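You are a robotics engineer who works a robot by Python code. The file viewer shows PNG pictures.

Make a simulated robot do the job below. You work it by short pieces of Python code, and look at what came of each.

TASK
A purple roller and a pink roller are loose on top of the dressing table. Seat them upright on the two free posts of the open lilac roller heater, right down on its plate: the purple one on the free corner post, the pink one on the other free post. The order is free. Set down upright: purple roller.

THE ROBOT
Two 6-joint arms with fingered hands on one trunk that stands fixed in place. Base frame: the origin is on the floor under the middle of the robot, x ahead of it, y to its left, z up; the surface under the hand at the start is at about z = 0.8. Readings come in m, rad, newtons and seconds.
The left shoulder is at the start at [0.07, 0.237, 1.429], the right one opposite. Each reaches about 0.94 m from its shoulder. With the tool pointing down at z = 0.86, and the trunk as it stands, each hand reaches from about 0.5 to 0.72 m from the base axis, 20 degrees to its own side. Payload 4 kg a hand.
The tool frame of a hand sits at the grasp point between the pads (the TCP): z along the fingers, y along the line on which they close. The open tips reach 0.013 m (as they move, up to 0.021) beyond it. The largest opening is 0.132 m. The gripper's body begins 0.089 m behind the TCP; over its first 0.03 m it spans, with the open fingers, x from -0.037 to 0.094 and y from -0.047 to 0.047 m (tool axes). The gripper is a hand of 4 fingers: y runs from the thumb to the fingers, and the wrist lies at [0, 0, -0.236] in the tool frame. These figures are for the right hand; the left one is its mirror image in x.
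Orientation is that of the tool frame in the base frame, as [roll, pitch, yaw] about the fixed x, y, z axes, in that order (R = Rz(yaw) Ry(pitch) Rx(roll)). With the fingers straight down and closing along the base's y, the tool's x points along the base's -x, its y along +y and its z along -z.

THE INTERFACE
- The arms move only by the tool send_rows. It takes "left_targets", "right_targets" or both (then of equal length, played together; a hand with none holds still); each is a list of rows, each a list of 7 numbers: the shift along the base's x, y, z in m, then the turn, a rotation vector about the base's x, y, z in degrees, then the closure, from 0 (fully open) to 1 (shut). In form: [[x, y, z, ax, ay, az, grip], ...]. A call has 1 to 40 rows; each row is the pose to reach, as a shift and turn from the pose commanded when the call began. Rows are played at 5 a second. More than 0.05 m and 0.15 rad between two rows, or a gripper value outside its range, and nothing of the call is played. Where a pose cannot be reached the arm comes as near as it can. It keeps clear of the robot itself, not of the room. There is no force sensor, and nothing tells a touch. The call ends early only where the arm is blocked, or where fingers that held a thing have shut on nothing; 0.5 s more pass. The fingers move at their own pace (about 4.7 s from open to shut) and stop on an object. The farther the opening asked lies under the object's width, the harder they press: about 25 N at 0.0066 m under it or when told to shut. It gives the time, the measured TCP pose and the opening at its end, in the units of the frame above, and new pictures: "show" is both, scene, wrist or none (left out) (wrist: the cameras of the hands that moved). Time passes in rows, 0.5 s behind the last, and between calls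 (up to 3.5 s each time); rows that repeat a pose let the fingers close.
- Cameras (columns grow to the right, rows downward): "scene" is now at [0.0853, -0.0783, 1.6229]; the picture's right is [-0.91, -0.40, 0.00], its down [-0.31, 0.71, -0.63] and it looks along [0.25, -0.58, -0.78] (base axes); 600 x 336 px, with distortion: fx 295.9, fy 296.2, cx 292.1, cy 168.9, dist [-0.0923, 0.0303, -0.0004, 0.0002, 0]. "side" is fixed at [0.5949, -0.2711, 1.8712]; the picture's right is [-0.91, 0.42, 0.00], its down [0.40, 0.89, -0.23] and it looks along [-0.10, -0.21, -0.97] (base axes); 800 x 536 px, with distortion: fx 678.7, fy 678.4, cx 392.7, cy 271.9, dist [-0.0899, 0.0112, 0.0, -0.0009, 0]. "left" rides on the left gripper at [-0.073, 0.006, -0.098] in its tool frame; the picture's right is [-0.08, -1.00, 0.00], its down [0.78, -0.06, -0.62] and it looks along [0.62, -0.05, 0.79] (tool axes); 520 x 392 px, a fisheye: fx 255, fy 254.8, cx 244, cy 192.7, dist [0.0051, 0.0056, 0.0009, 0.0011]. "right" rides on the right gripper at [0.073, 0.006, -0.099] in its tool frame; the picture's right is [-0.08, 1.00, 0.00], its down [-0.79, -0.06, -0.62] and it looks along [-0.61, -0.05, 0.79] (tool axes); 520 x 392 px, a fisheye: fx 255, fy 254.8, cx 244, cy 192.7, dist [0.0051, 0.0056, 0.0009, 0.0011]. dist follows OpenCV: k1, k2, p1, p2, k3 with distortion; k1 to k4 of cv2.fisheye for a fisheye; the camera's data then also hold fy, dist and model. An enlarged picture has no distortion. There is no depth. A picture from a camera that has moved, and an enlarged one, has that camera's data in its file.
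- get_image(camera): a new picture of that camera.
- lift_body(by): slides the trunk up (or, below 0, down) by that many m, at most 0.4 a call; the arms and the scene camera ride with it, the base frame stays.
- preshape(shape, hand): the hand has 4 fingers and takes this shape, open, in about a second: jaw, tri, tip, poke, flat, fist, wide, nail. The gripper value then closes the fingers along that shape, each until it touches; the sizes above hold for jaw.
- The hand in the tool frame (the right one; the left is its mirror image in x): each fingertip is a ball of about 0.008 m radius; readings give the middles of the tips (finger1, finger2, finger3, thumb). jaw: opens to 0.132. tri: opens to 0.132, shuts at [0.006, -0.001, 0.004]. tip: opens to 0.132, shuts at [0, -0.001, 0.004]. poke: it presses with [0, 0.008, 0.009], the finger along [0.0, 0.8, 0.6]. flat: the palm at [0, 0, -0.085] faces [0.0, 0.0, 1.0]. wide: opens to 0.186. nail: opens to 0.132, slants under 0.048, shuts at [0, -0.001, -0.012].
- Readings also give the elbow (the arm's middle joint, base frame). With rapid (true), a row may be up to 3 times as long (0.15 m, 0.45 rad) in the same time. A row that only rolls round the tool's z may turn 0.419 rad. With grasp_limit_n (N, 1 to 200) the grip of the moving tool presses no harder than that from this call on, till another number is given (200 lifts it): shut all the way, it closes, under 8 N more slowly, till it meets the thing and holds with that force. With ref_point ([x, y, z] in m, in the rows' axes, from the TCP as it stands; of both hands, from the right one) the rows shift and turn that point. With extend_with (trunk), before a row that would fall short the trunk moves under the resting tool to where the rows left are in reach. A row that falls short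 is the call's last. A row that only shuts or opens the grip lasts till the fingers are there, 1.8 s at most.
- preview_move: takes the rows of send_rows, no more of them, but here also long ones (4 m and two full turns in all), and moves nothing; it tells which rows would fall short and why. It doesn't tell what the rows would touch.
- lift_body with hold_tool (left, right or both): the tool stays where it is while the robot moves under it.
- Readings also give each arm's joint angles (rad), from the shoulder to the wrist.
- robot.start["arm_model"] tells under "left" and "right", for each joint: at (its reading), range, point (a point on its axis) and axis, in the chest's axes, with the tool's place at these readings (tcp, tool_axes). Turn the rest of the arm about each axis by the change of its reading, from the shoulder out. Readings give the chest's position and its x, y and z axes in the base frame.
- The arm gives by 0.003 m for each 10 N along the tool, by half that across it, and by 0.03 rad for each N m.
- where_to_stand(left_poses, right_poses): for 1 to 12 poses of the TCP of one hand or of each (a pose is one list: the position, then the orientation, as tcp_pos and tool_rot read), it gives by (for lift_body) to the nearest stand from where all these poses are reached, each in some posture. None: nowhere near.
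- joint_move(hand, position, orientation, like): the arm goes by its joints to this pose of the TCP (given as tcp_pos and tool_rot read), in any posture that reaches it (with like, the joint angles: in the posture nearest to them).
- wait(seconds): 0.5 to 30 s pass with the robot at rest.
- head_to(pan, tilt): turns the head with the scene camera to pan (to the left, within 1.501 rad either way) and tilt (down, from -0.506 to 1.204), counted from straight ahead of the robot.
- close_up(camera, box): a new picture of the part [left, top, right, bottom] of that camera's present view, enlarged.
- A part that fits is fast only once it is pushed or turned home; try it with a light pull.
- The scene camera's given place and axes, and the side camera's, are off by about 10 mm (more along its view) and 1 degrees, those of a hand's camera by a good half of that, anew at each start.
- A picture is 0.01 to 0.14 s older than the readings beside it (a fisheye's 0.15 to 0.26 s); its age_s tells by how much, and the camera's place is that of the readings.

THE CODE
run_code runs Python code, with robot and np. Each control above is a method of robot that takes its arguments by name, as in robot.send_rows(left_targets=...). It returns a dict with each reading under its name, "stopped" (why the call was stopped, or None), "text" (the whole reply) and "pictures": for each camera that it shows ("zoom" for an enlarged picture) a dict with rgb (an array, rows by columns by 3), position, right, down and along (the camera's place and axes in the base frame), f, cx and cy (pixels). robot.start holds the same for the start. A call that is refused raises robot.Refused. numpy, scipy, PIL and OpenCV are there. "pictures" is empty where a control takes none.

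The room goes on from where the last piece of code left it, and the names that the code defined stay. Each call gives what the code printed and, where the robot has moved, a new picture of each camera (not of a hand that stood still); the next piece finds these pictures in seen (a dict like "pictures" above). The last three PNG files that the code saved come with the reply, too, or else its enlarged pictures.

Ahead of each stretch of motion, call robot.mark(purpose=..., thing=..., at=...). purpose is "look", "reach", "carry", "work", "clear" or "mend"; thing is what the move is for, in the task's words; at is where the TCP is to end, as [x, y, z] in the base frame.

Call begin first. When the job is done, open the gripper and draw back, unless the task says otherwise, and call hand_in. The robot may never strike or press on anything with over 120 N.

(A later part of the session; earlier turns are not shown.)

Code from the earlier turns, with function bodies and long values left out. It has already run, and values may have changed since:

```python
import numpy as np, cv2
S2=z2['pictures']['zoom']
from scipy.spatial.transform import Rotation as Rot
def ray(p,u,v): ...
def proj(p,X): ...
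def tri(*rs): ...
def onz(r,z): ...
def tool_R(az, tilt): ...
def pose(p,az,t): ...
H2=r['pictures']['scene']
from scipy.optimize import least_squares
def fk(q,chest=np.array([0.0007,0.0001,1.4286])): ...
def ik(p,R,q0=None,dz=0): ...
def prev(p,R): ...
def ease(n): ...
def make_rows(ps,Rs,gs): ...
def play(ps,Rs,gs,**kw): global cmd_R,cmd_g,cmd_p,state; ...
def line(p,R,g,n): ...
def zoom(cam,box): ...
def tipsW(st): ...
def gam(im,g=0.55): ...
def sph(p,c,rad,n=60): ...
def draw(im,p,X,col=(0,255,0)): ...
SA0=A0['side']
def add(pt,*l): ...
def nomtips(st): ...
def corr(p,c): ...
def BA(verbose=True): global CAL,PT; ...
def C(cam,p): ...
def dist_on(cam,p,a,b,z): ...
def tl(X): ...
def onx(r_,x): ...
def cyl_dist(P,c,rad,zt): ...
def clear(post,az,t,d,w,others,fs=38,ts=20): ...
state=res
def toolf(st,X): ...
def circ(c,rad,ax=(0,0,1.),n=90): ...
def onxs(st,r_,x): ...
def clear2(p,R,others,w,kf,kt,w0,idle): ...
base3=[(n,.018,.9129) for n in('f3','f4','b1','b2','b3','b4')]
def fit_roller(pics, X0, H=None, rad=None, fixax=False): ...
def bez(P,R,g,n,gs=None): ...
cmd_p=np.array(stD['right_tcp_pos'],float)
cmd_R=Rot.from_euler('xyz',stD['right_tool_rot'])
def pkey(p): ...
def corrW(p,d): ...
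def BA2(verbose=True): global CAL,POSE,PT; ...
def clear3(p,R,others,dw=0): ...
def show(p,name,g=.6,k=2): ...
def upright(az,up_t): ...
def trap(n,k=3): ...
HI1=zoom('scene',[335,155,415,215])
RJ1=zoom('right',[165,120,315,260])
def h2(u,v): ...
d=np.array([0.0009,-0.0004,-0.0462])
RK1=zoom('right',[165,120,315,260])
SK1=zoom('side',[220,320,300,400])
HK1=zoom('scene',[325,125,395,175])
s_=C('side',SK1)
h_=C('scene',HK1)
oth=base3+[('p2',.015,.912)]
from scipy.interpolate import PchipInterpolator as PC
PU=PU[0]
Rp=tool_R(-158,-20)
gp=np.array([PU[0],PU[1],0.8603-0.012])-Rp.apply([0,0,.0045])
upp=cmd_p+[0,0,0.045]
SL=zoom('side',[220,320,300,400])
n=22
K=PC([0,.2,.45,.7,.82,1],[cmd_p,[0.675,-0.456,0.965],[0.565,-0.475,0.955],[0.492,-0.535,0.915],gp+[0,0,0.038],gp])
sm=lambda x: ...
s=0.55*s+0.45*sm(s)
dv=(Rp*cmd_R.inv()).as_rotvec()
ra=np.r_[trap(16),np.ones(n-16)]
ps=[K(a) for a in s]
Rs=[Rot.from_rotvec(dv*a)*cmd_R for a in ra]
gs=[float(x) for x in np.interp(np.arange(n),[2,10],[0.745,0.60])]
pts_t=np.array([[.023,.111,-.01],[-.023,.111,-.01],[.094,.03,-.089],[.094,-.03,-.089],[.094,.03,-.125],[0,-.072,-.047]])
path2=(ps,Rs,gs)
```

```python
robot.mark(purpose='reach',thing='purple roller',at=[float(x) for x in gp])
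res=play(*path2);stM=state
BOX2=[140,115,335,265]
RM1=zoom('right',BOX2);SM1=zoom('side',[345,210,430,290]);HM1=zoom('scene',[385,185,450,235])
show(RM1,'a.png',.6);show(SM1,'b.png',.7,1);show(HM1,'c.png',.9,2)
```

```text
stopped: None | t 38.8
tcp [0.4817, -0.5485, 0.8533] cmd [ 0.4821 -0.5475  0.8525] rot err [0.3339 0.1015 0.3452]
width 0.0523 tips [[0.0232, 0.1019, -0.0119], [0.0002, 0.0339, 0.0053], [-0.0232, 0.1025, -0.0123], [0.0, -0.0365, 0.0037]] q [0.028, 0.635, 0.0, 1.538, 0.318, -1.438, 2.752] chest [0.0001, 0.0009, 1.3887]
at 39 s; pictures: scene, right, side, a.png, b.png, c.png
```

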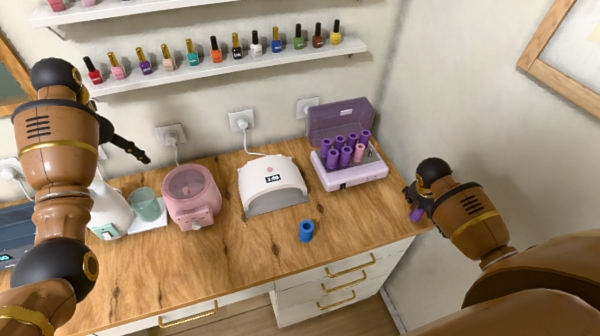

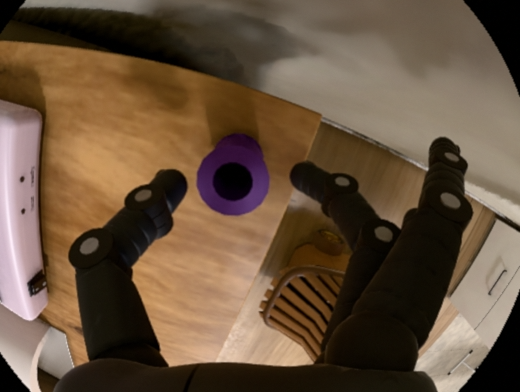

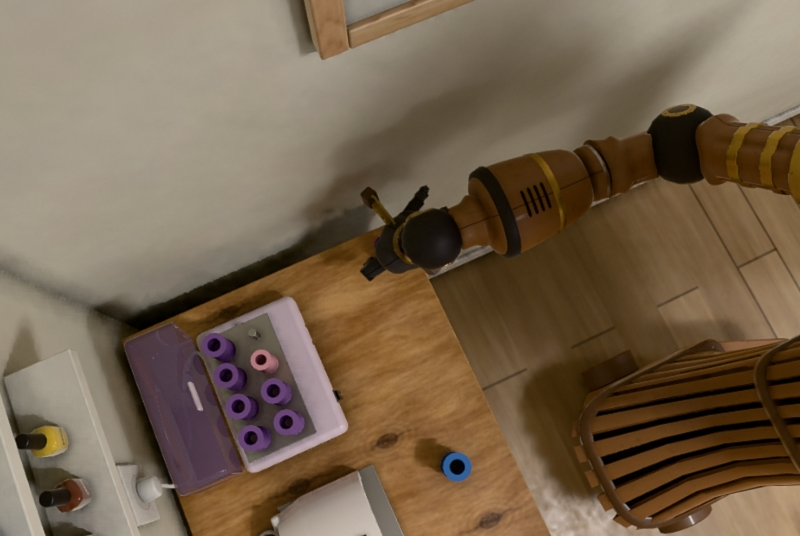

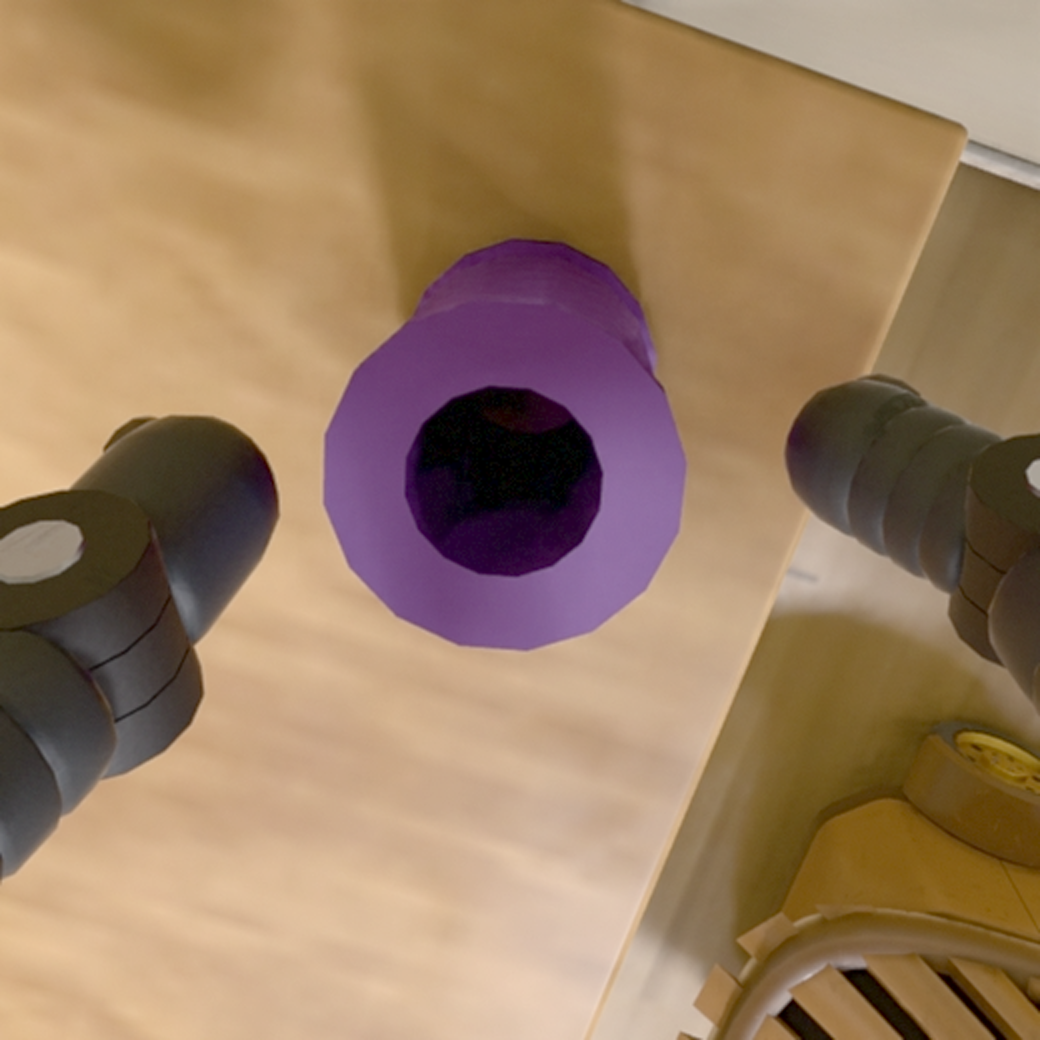

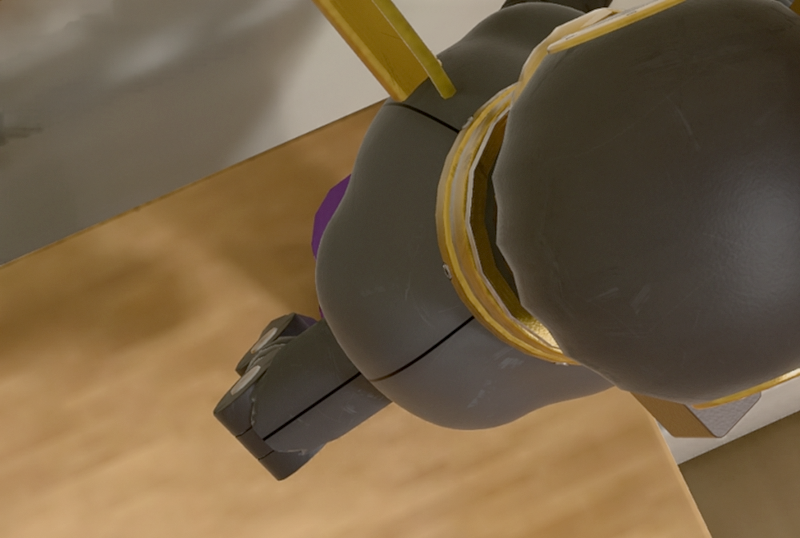

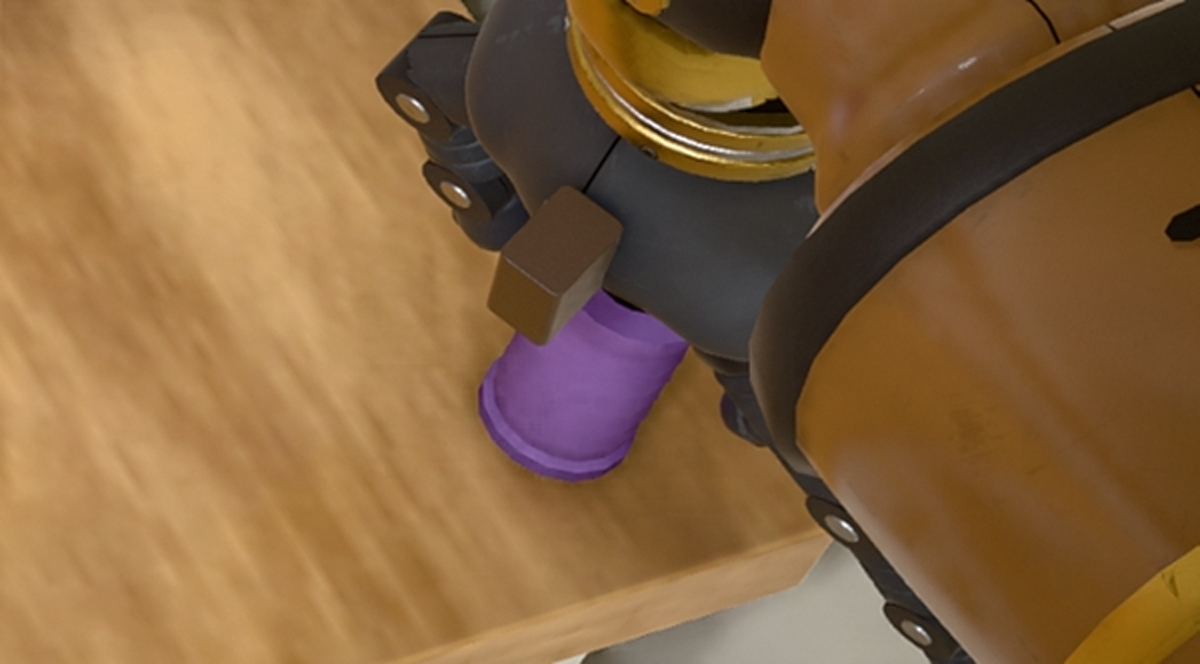

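```python
r_=C('right',RM1);nt=nomtips(stM)
T=onz(ray(r_,*h2(504,481)),0.8603);f_=onz(ray(r_,*h2(861,456)),nt[0][2]);t_=onz(ray(r_,*h2(191,505)),nt[1][2])
print('OD',np.linalg.norm(onz(ray(r_,*h2(324,490)),.8603)-onz(ray(r_,*h2(686,464)),.8603)))
u=(f_-t_)/np.linalg.norm(f_-t_);mid=(f_-.008*u+t_+.0096*u)/2;d=T-mid;print(T,f_-nt[0],t_-nt[1],'offset',d,'along',d[:2]@u[:2],'across',d[0]*u[1]-d[1]*u[0])
assert np.hypot(*d[:2])<0.006
end=cmd_p+[d[0],d[1],-0.001]
robot.mark(purpose='reach',thing='purple roller',at=[float(x) for x in end])
res=play(*line(end,cmd_R,0.70,3));stN=state
RN1=zoom('right',BOX2);show(RN1,'a.png',.6)
```

```text
OD 0.03430758337015662
[ 0.484  -0.5524  0.8603] [-0.0011 -0.0001  0.    ] [-0.0013 -0.0003  0.    ] offset [ 0.0029 -0.0023  0.0112] along -0.001770683212099891 across -0.003257921822286768
stopped: None | t 40.3
tcp [0.484, -0.5504, 0.8531] cmd [ 0.485  -0.5499  0.8515] rot err [0.3099 0.1606 0.2649]
width 0.0408 tips [[0.0222, 0.1016, -0.0112], [-0.0006, 0.0276, 0.005], [-0.0236, 0.1001, -0.01], [-0.0007, -0.03, 0.0038]] q [0.04, 0.632, 0.0, 1.522, 0.316, -1.433, 2.745] chest [-0.0, 0.0009, 1.3887]
at 40 s; pictures: scene, right, side, a.png
```

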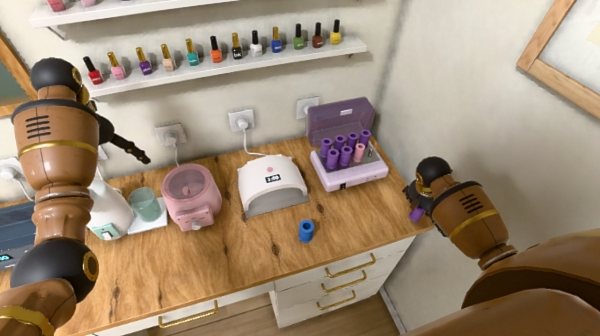

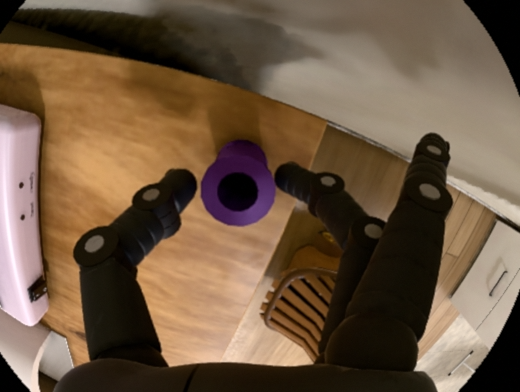

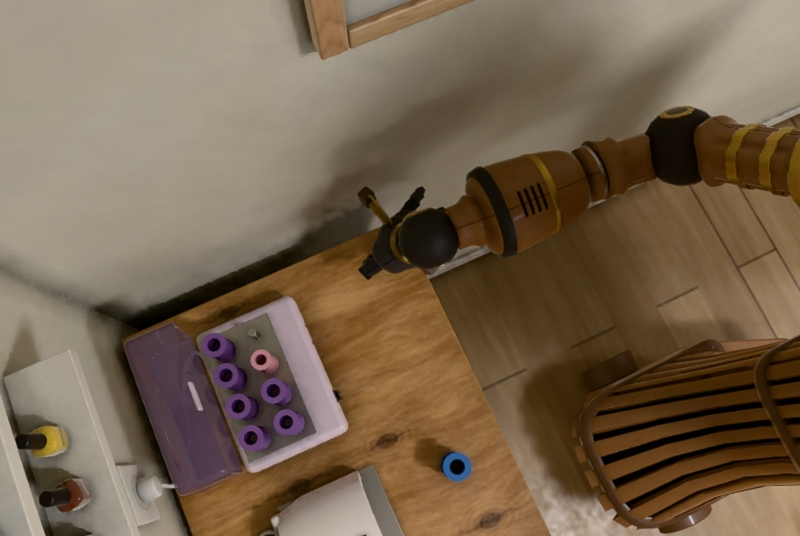

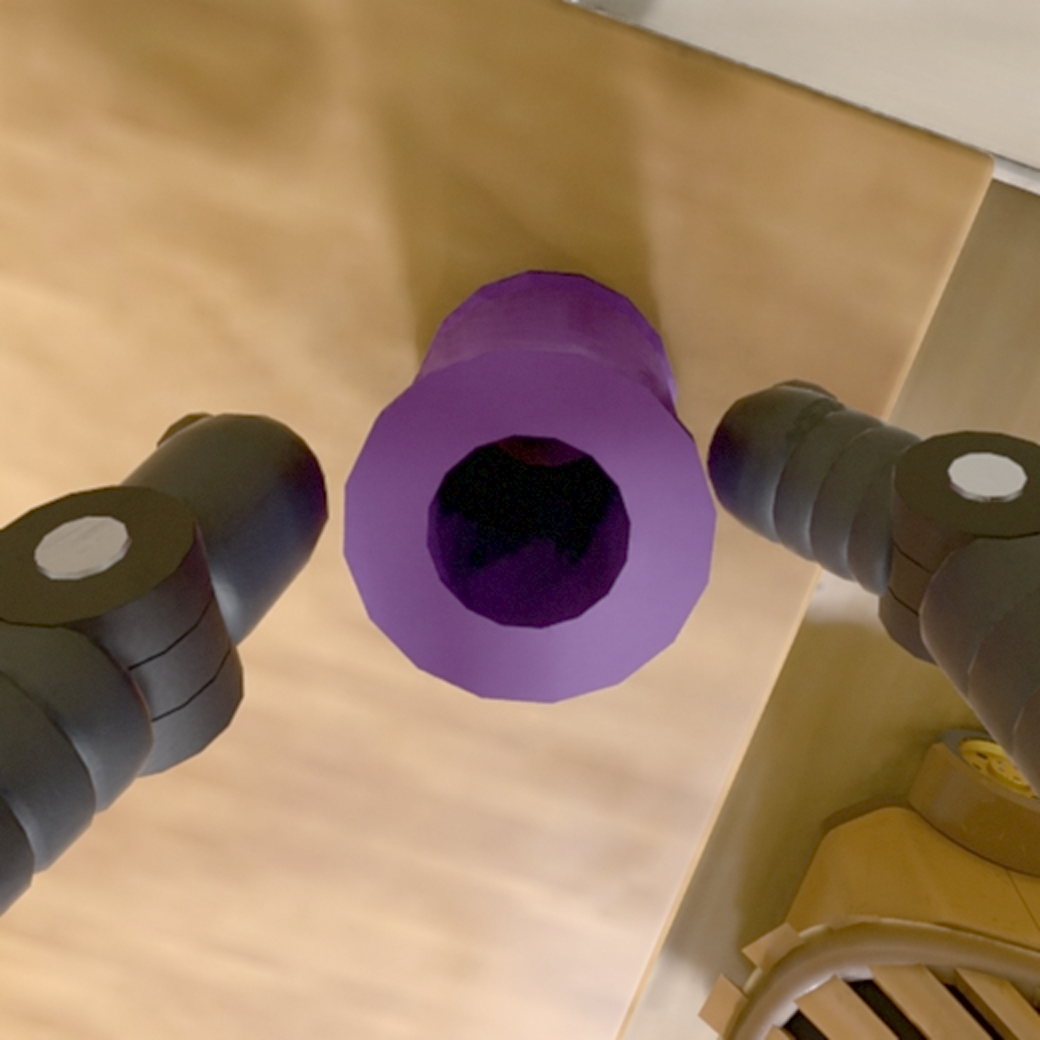

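```python
def od(p,a,b,z): 
    q=C('right',p);return np.linalg.norm(onz(ray(q,*h2(*a)),z)-onz(ray(q,*h2(*b)),z))
print('pink OD/ID in J',od(RJ1,(276,410),(711,447),.9567),od(RJ1,(374,419),(610,438),.9567))
print('f3 ID in J',od(RJ1,(55,259),(248,238),.913),'b2 ID',od(RJ1,(762,60),(962,60),.913))
print('purple in N',od(RN1,(343,540),(717,514),.8603),od(RN1,(427,538),(631,526),.8603))
print('side: purple',dist_on('side',S2,(282,116),(369,116),.859),'b2',dist_on('side',SL,(88,372),(254,372),.913),dist_on('side',SL,(126,372),(216,372),.913),'pink',dist_on('side',SK1,(336,266),(476,266),.9126))
r_=C('right',RN1);nt=nomtips(stN);print('cam',r_['position'],toolf(stN,RN1['position']),nt)
for zt in (0.8603,0.858):
    T=onz(ray(r_,*h2(529,532)),zt);f_=onz(ray(r_,*h2(783,461)),nt[0][2]);t_=onz(ray(r_,*h2(240,502)),nt[1][2])
    u=(f_-t_)/np.linalg.norm(f_-t_);mid=(f_-.008*u+t_+.0096*u)/2;d=T-mid;print(np.linalg.norm(f_-t_),'offset',d,'along',d[:2]@u[:2],'across',d[0]*u[1]-d[1]*u[0])
```

```text
pink OD/ID in J 0.030555448722092943 0.016570549810990647
f3 ID in J 0.019499896164510068 b2 ID 0.019252167678508028
purple in N 0.0355211980864866 0.019383941508967256
side: purple 0.03545986421261381 b2 0.03541229113293221 0.01919943468299474 pink 0.030023268158950452
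cam [ 0.4897 -0.5868  0.9726] [ 0.0729  0.0052 -0.0994] [[ 0.4584 -0.5627  0.8484]
 [ 0.5122 -0.5402  0.8495]]
0.056098613163971245 offset [-0.0021  0.0011  0.0114] along 0.0015500929642905967 across 0.0018545420567598852
0.056098613163971245 offset [-0.0023  0.0019  0.0091] along 0.001377601073400522 across 0.0026103034924273663
at 40 s; pictures: none, as the robot has not moved
```

```python
RN2=zoom('right',BOX2);show(RN2,'a.png',.6);print(RN2['age_s'],RN2['position'],RN1['position'])
```

```text
0.215 [ 0.4926 -0.5849  0.9712] [ 0.4926 -0.5849  0.9712]
at 40 s; pictures: a.png
```

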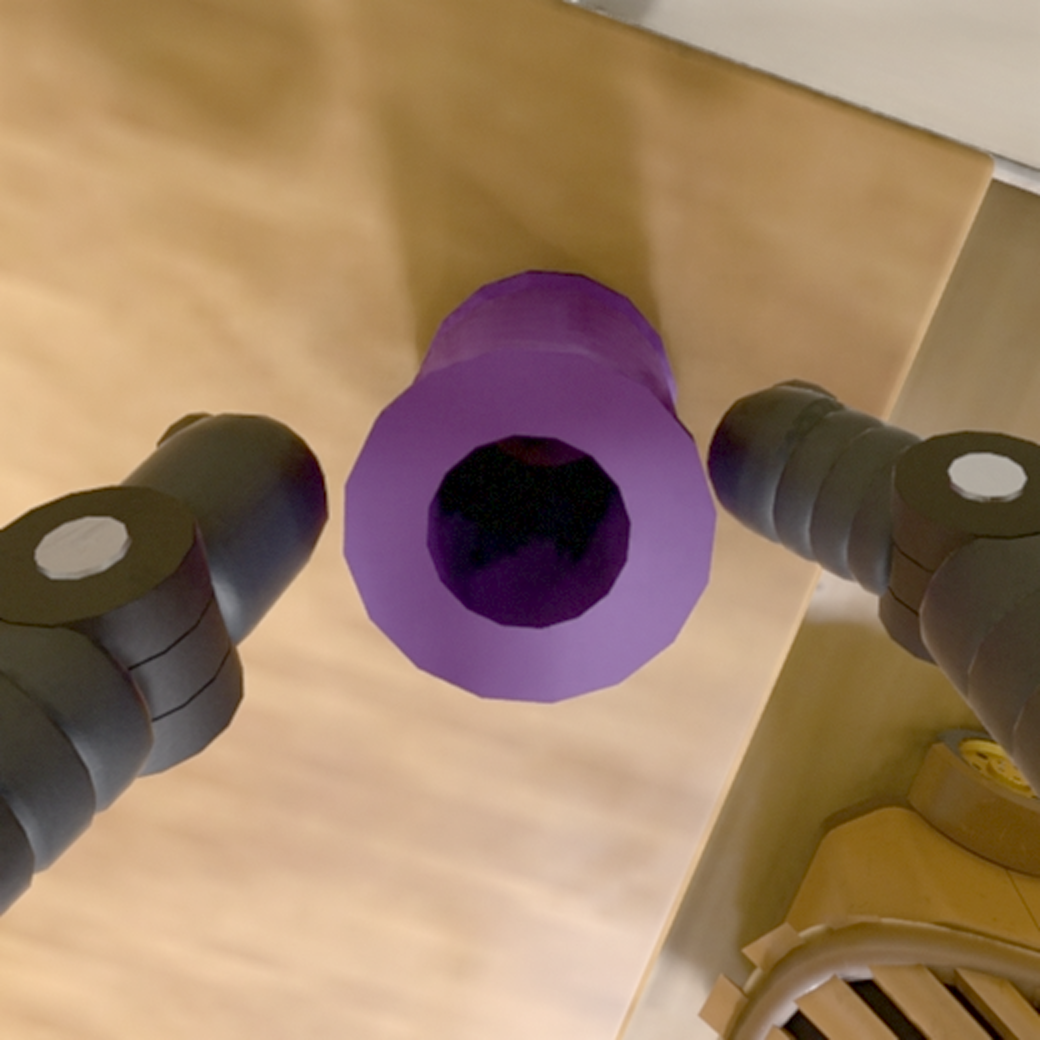

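```python
g2=cmd_p+np.array([-0.0019,0.0010,0.0])
robot.mark(purpose='reach',thing='purple roller',at=[float(x) for x in g2])
res=play([g2,g2],[cmd_R]*2,[0.70,1.0],grasp_limit_n=2);stO=state
RO1=zoom('right',BOX2);show(RO1,'a.png',.6)
```

```text
stopped: None | t 41.6
tcp [0.4826, -0.5499, 0.8518] cmd [ 0.4831 -0.5489  0.8515] rot err [0.3096 0.161  0.4368]
width 0.0317 tips [[0.0228, 0.0981, -0.0085], [-0.0005, 0.0234, 0.0049], [-0.0239, 0.0956, -0.007], [0.0005, -0.0241, 0.0029]] q [0.031, 0.634, 0.0, 1.531, 0.318, -1.433, 2.751] chest [0.0002, 0.0008, 1.3887]
at 42 s; pictures: scene, right, side, a.png
```

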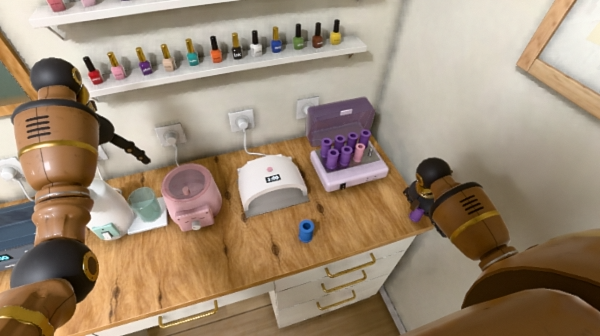

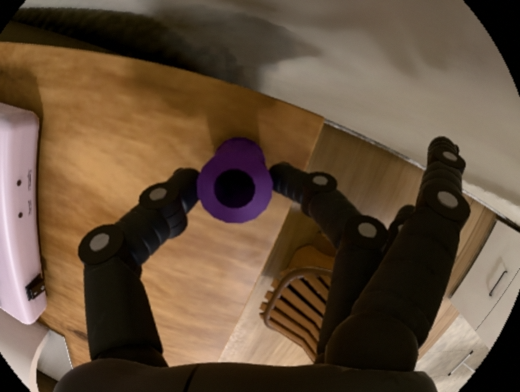

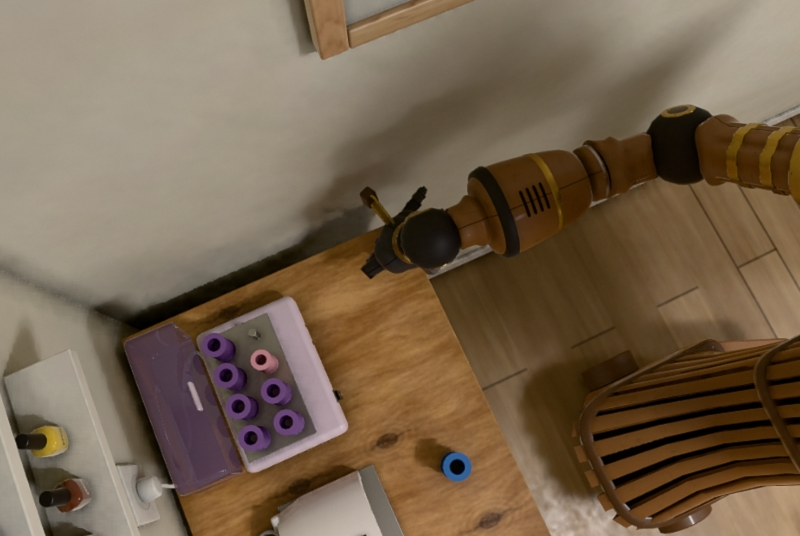

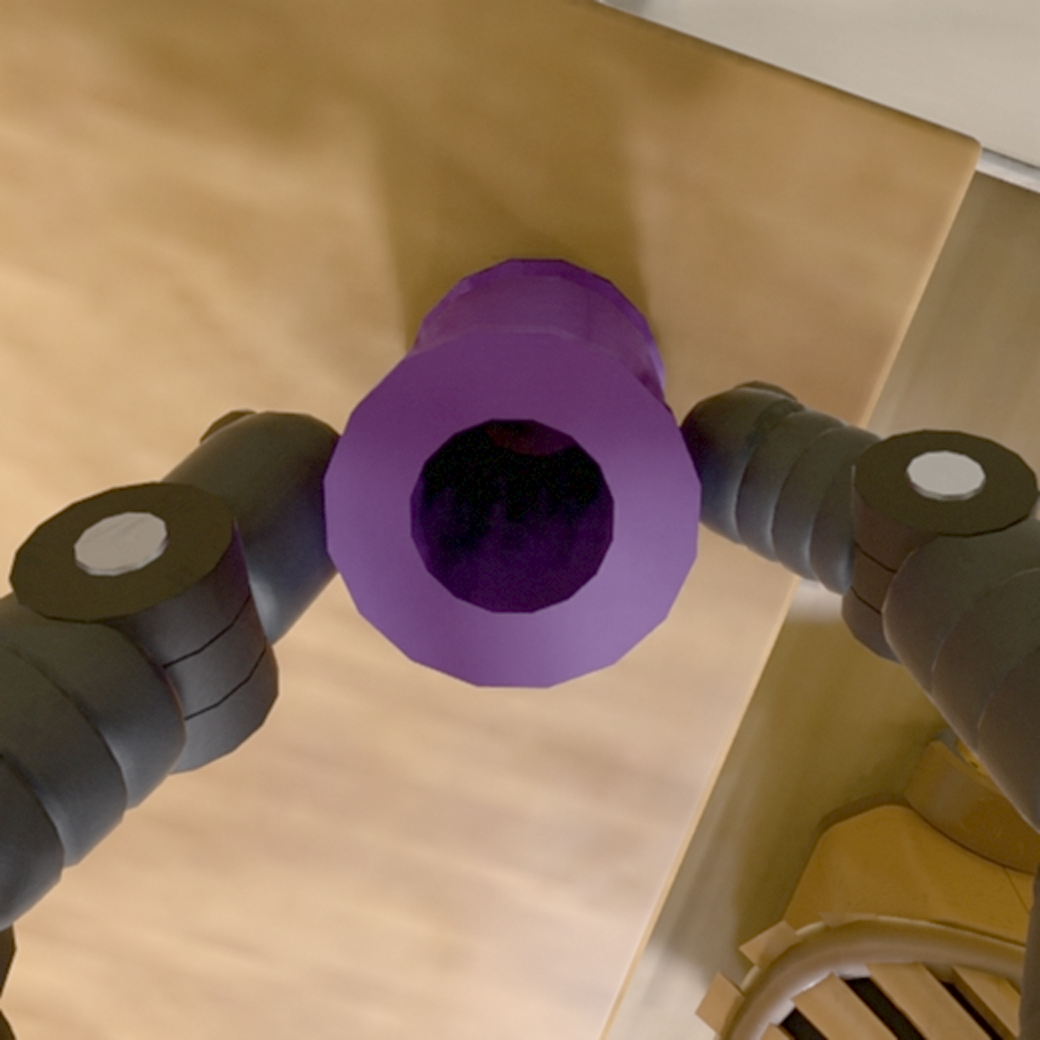

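```python
gripP=cmd_p.copy()
end=cmd_p+np.array([0.05,0.02,0.028])
robot.mark(purpose='carry',thing='purple roller',at=[float(x) for x in end])
res=play(*bez([cmd_p+[0,0,0.018],end-[0.025,0.01,0.008],end],tool_R(-153,-20),1.0,8));stP=state
RP1=zoom('right',BOX2);SP1=zoom('side',[315,230,410,320]);HP1=zoom('scene',[375,170,445,225])
show(RP1,'a.png',.6);show(SP1,'b.png',.7,1);show(HP1,'c.png',.9,2)
```

```text
stopped: None | t 43.7
tcp [0.5313, -0.5291, 0.8806] cmd [ 0.5331 -0.5289  0.8795] rot err [ 0.1687 -0.0711 -0.2039]
width 0.0303 tips [[0.0238, 0.0954, -0.0058], [-0.0005, 0.0234, 0.0049], [-0.023, 0.095, -0.0059], [0.0004, -0.0251, 0.0034]] q [0.173, 0.559, 0.0, 1.489, 0.253, -1.499, 2.625] chest [-0.0001, 0.0009, 1.3887]
at 44 s; pictures: scene, right, side, a.png, b.png, c.png
```

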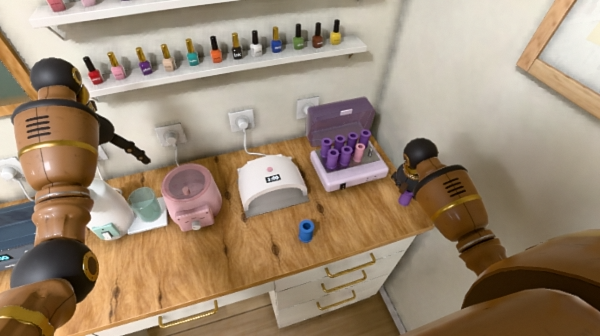

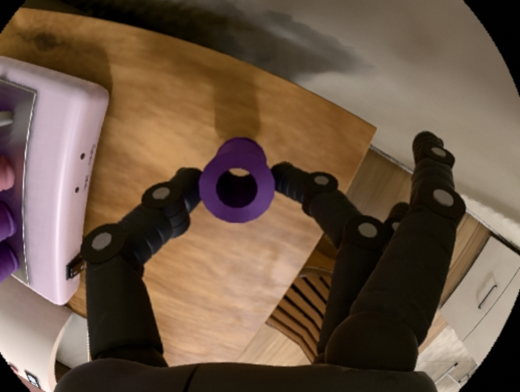

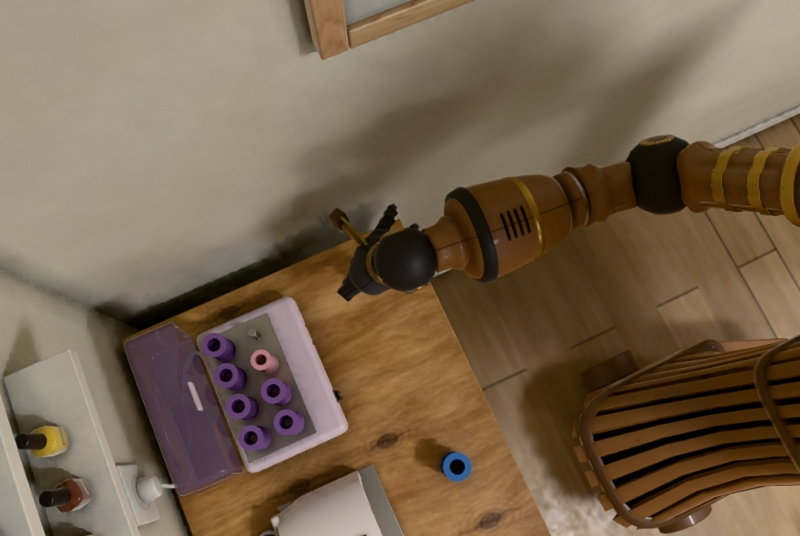

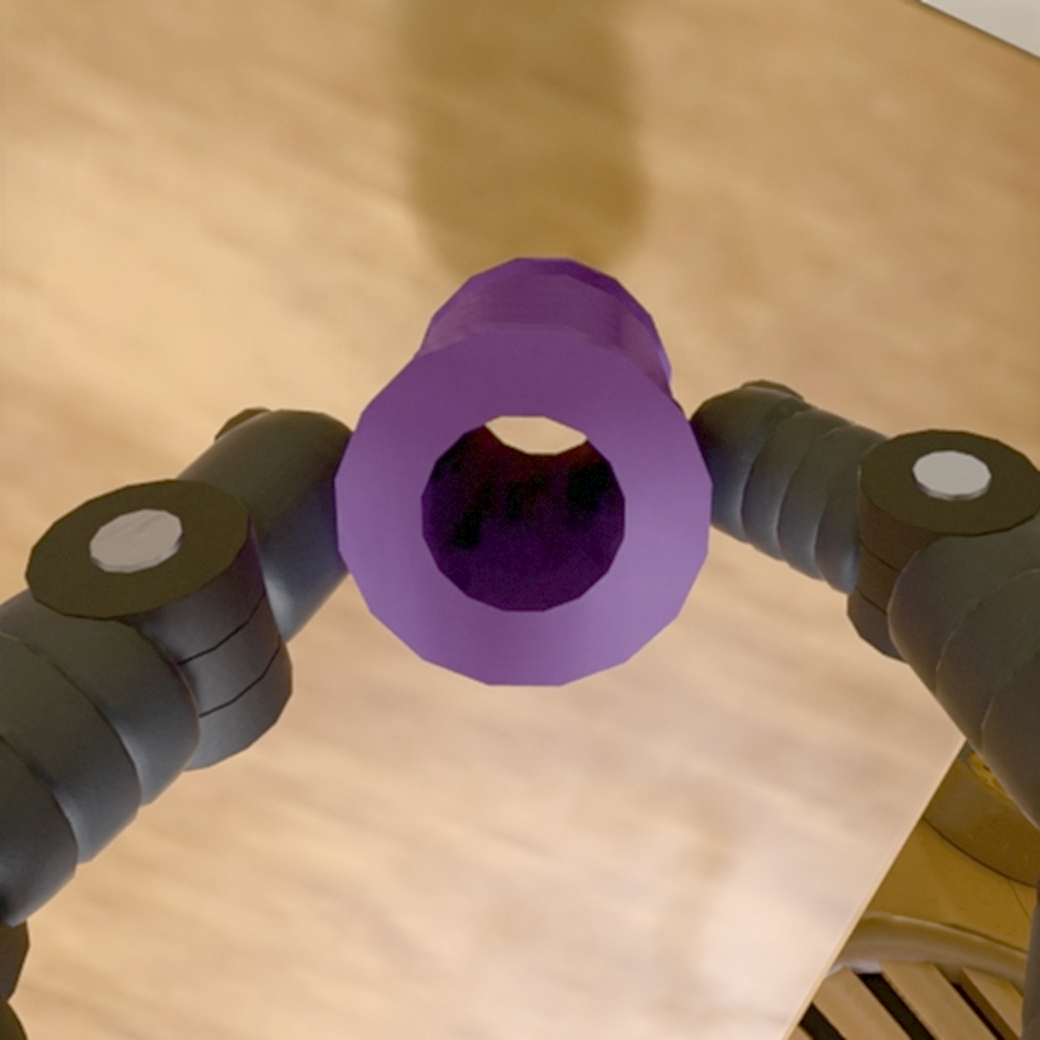

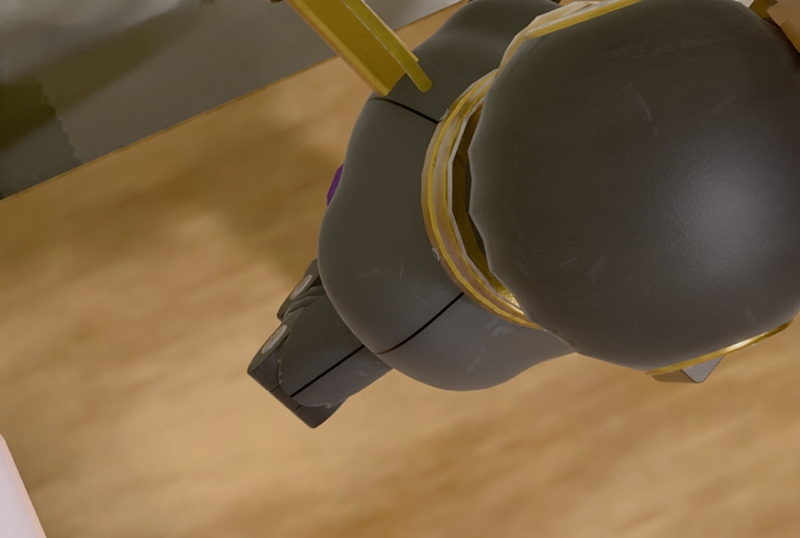

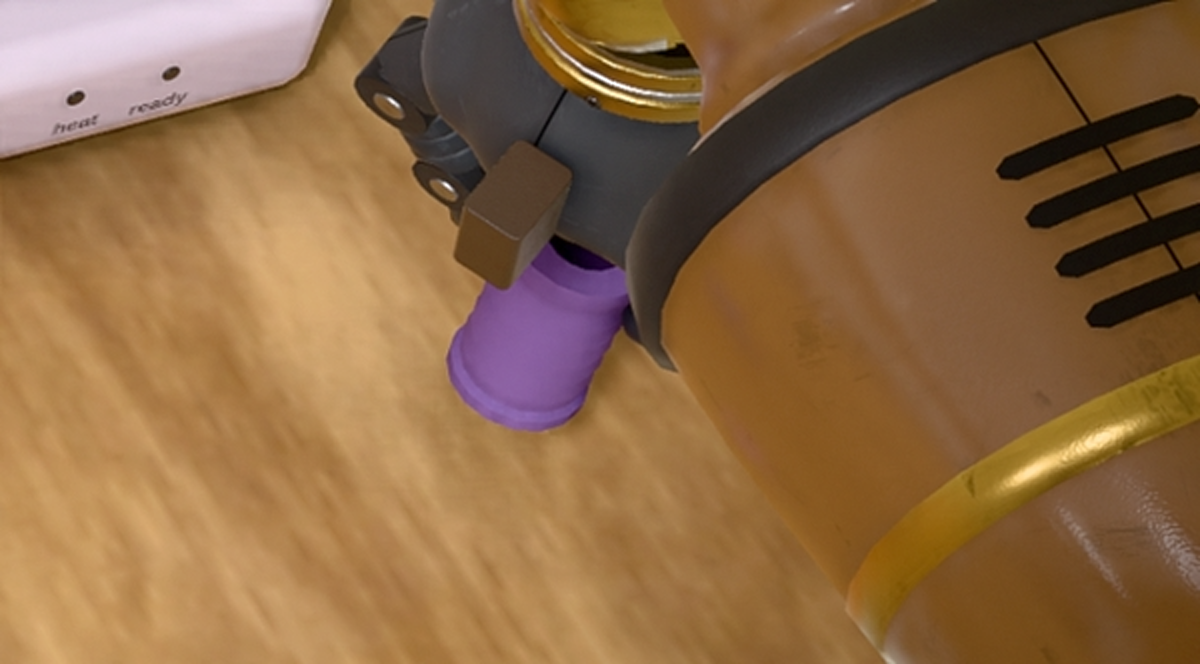

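```python
sh=tri(ray(C('side',SA0),75,349),ray(C('scene',H2),363,59));print('shelf corner',sh)
Rq=tool_R(-143,-20)
end=np.array([*PT['p1'][:2],0])-Rq.apply([0,0,.0045])+[0.001,0,0];end[2]=gripP[2]+(PT['p1'][2]+0.010-0.8003)
cb=end+Rq.apply([[.094,.03,-.089],[.094,-.03,-.089],[.094,-.03,-.125],[0,-.07,-.045]]);print(cb)
assert cb[:,0].max()<sh[0][0]-0.02
path=bez([cmd_p+[0.04,0.012,0.06],end+[-0.085,-0.004,0.02],end],Rq,1.0,15)
print(robot.preview_move(right_targets=make_rows(*path))['text'])
robot.mark(purpose='carry',thing='purple roller',at=[float(x) for x in end])
res=play(*path);stQ=state
SQ1=zoom('side',[205,300,295,390]);HQ1=zoom('scene',[325,125,395,175]);RQ1=zoom('right',[130,90,320,280])
show(RQ1,'a.png',.7);show(SQ1,'b.png',.8,1);show(HQ1,'c.png',.9,2)
```

```text
shelf corner (array([ 0.8615, -0.4931,  1.1805]), [0.002537549959986903, 0.002537549959986797])
[[ 0.7314 -0.5646  1.0643]
 [ 0.7793 -0.5285  1.0643]
 [ 0.7719 -0.5187  1.0982]
 [ 0.7672 -0.4459  0.9908]]
every row is in reach
right fingertips at the last pose, as now bent (base frame): [[0.656, -0.574, 0.963], [0.703, -0.516, 0.945], [0.63, -0.539, 0.948], [0.741, -0.487, 0.946]]
stopped: None | t 47.0
tcp [0.7193, -0.5004, 0.951] cmd [ 0.7205 -0.5003  0.9485] rot err [-0.0217  0.2258 -0.1834]
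width 0.0303 tips [[0.0238, 0.0954, -0.0058], [-0.0005, 0.0234, 0.0049], [-0.023, 0.095, -0.0059], [0.0004, -0.0251, 0.0034]] q [0.817, 0.328, 0.0, 0.799, -0.005, -1.379, 2.285] chest [0.0002, 0.0009, 1.3887]
at 47 s; pictures: scene, right, side, a.png, b.png, c.png
```

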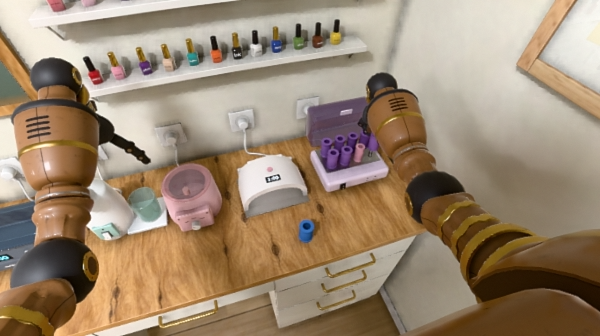

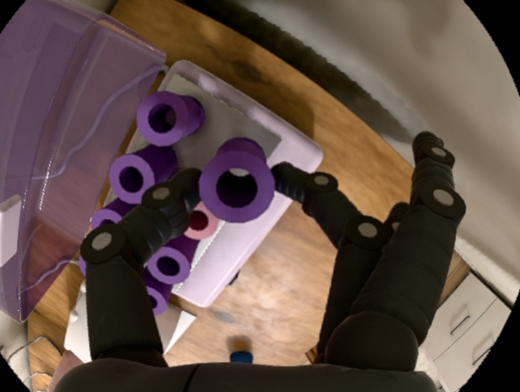

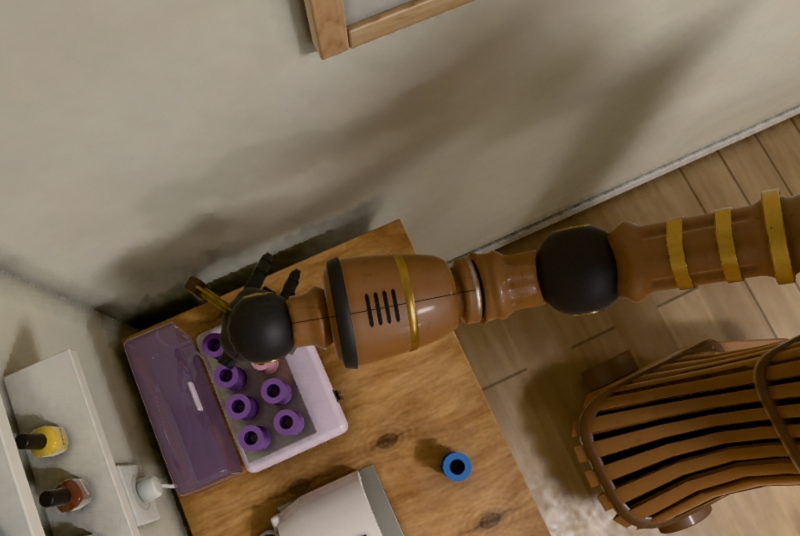

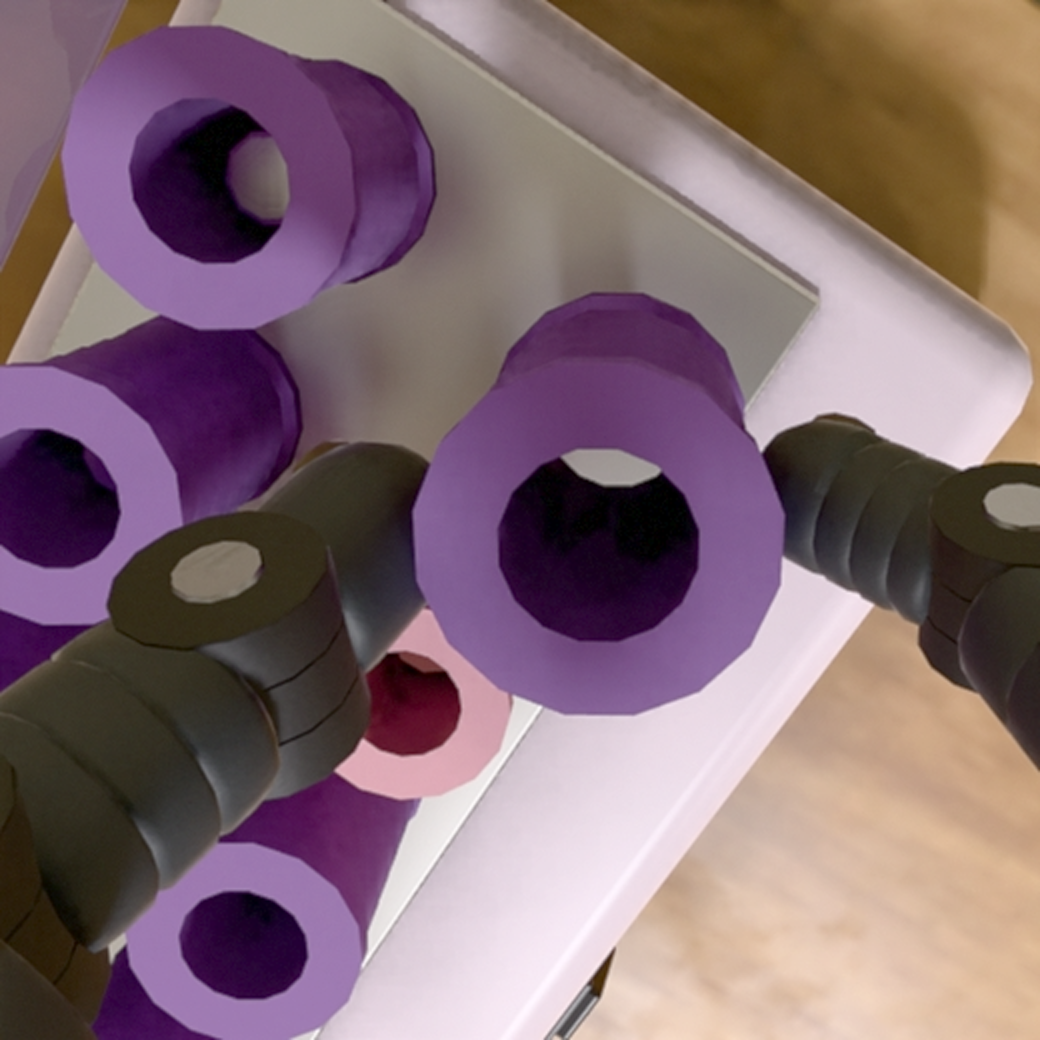

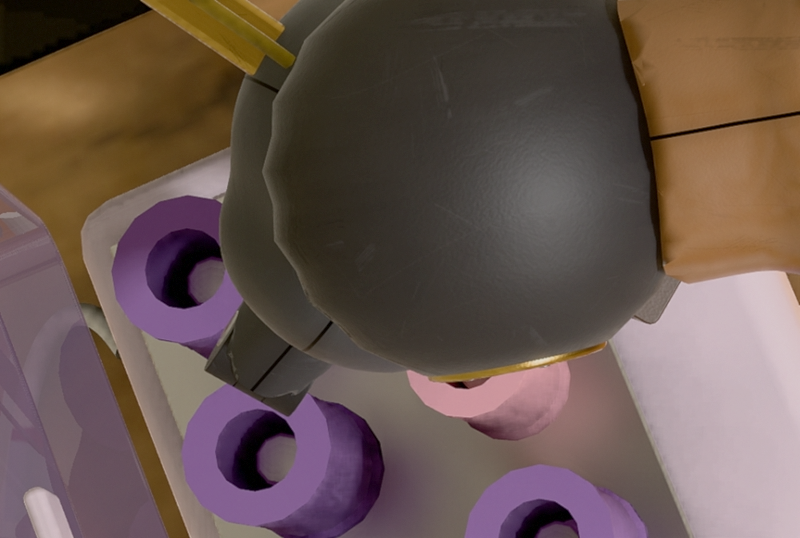

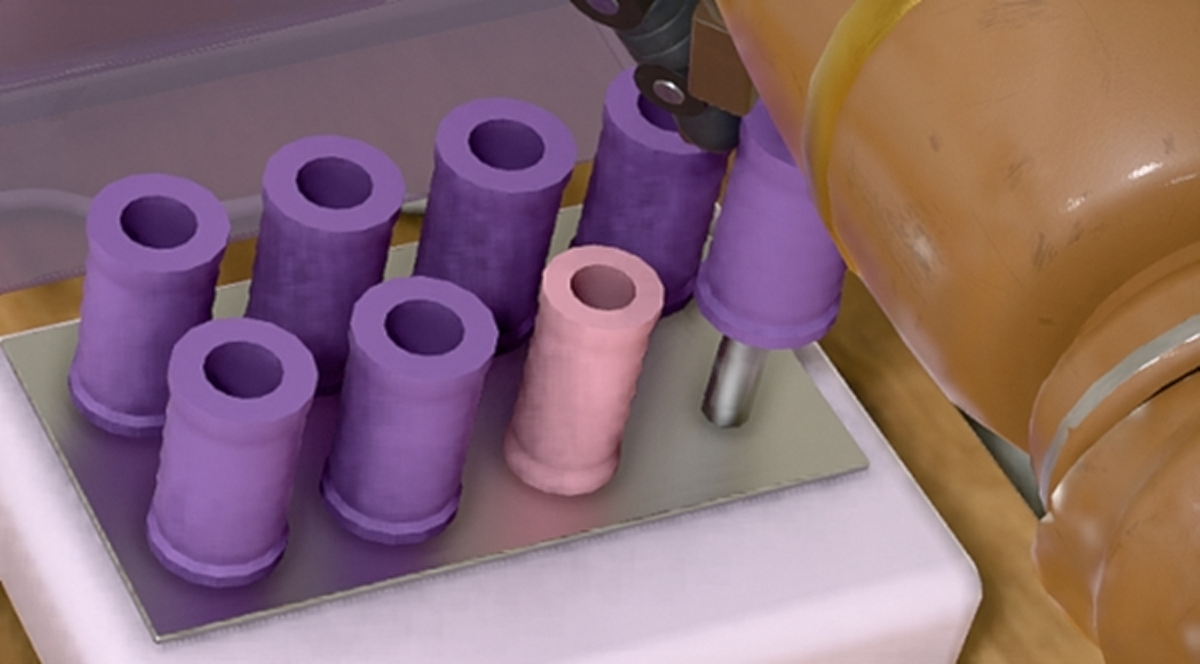

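```python
r_=C('right',RQ1);h_=C('scene',HQ1)
lm=[('b1',210,180),('c1',820,298),('f3',243,944),('b2',45,497)]
s=least_squares(lambda d:np.r_[np.concatenate([proj(corrW(r_,d),PT[n])[0]-h2(u,v) for n,u,v in lm])/1.0,d/np.array([.001]*3+[.002]*3)],np.zeros(6),x_scale=.001);print(s.x,s.fun[:8])
r2=corrW(r_,s.x)
B=tri(ray(r2,*h2(621,417.6)),ray(h_,*h2(768,290)));print('bottom',B,'post-bottom',PT['p1']-B[0])
T=onz(ray(r2,*h2(599,545)),B[0][2]+.06);B2=onz(ray(r2,*h2(621,417.6)),B[0][2]);print('top-bottom',T-B2,'hand only',PT['p1']-B2)
```

```text
[-0.0037  0.0015 -0.0004  0.0003  0.0028  0.0018] [-1.1005  0.1614  0.5108  0.2326 -0.0091 -0.1562  1.4365  0.5715]
bottom (array([ 0.7161, -0.5012,  0.901 ]), [0.0010501357419343544, 0.0010501357419338733]) post-bottom [ 0.0043 -0.0004 -0.0137]
top-bottom [ 0.0005 -0.0002  0.06  ] hand only [ 0.005   0.0004 -0.0137]
at 47 s; pictures: none, as the robot has not moved
```

```python
print('pink check',onz(ray(r2,*h2(405,702)),.912))
d=np.array([0.0042,0.0,-0.0468]);n=12;s=ease(n)
ps=[cmd_p+d*np.array([min(1,(i+1)/2),min(1,(i+1)/2),a]) for i,a in enumerate(s)]
print(robot.preview_move(right_targets=make_rows(ps,[cmd_R]*n,[1.0]*n))['text'])
robot.mark(purpose='carry',thing='purple roller',at=[float(x) for x in ps[-1]])
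res=play(ps,[cmd_R]*n,[1.0]*n);stR=state
SR1=zoom('side',[205,300,295,390]);HR1=zoom('scene',[325,125,395,175]);RR1=zoom('right',[100,60,340,300])
show(RR1,'a.png',.7);show(SR1,'b.png',.8,1);show(HR1,'c.png',.9,2)
```

```text
pink check [ 0.7201 -0.4534  0.912 ]
every row is in reach
right fingertips at the last pose, as now bent (base frame): [[0.66, -0.574, 0.917], [0.707, -0.516, 0.898], [0.634, -0.539, 0.901], [0.745, -0.487, 0.899]]
stopped: None | t 49.8
tcp [0.7235, -0.5001, 0.9036] cmd [ 0.7247 -0.5003  0.9017] rot err [-0.0217  0.2258 -0.1834]
width 0.0298 tips [[0.0238, 0.0954, -0.0058], [-0.0005, 0.0234, 0.0049], [-0.023, 0.095, -0.0059], [0.0005, -0.0251, 0.0032]] q [0.871, 0.305, 0.0, 0.569, -0.035, -1.199, 2.297] chest [-0.0, 0.001, 1.3887]
at 50 s; pictures: scene, right, side, a.png, b.png, c.png
```

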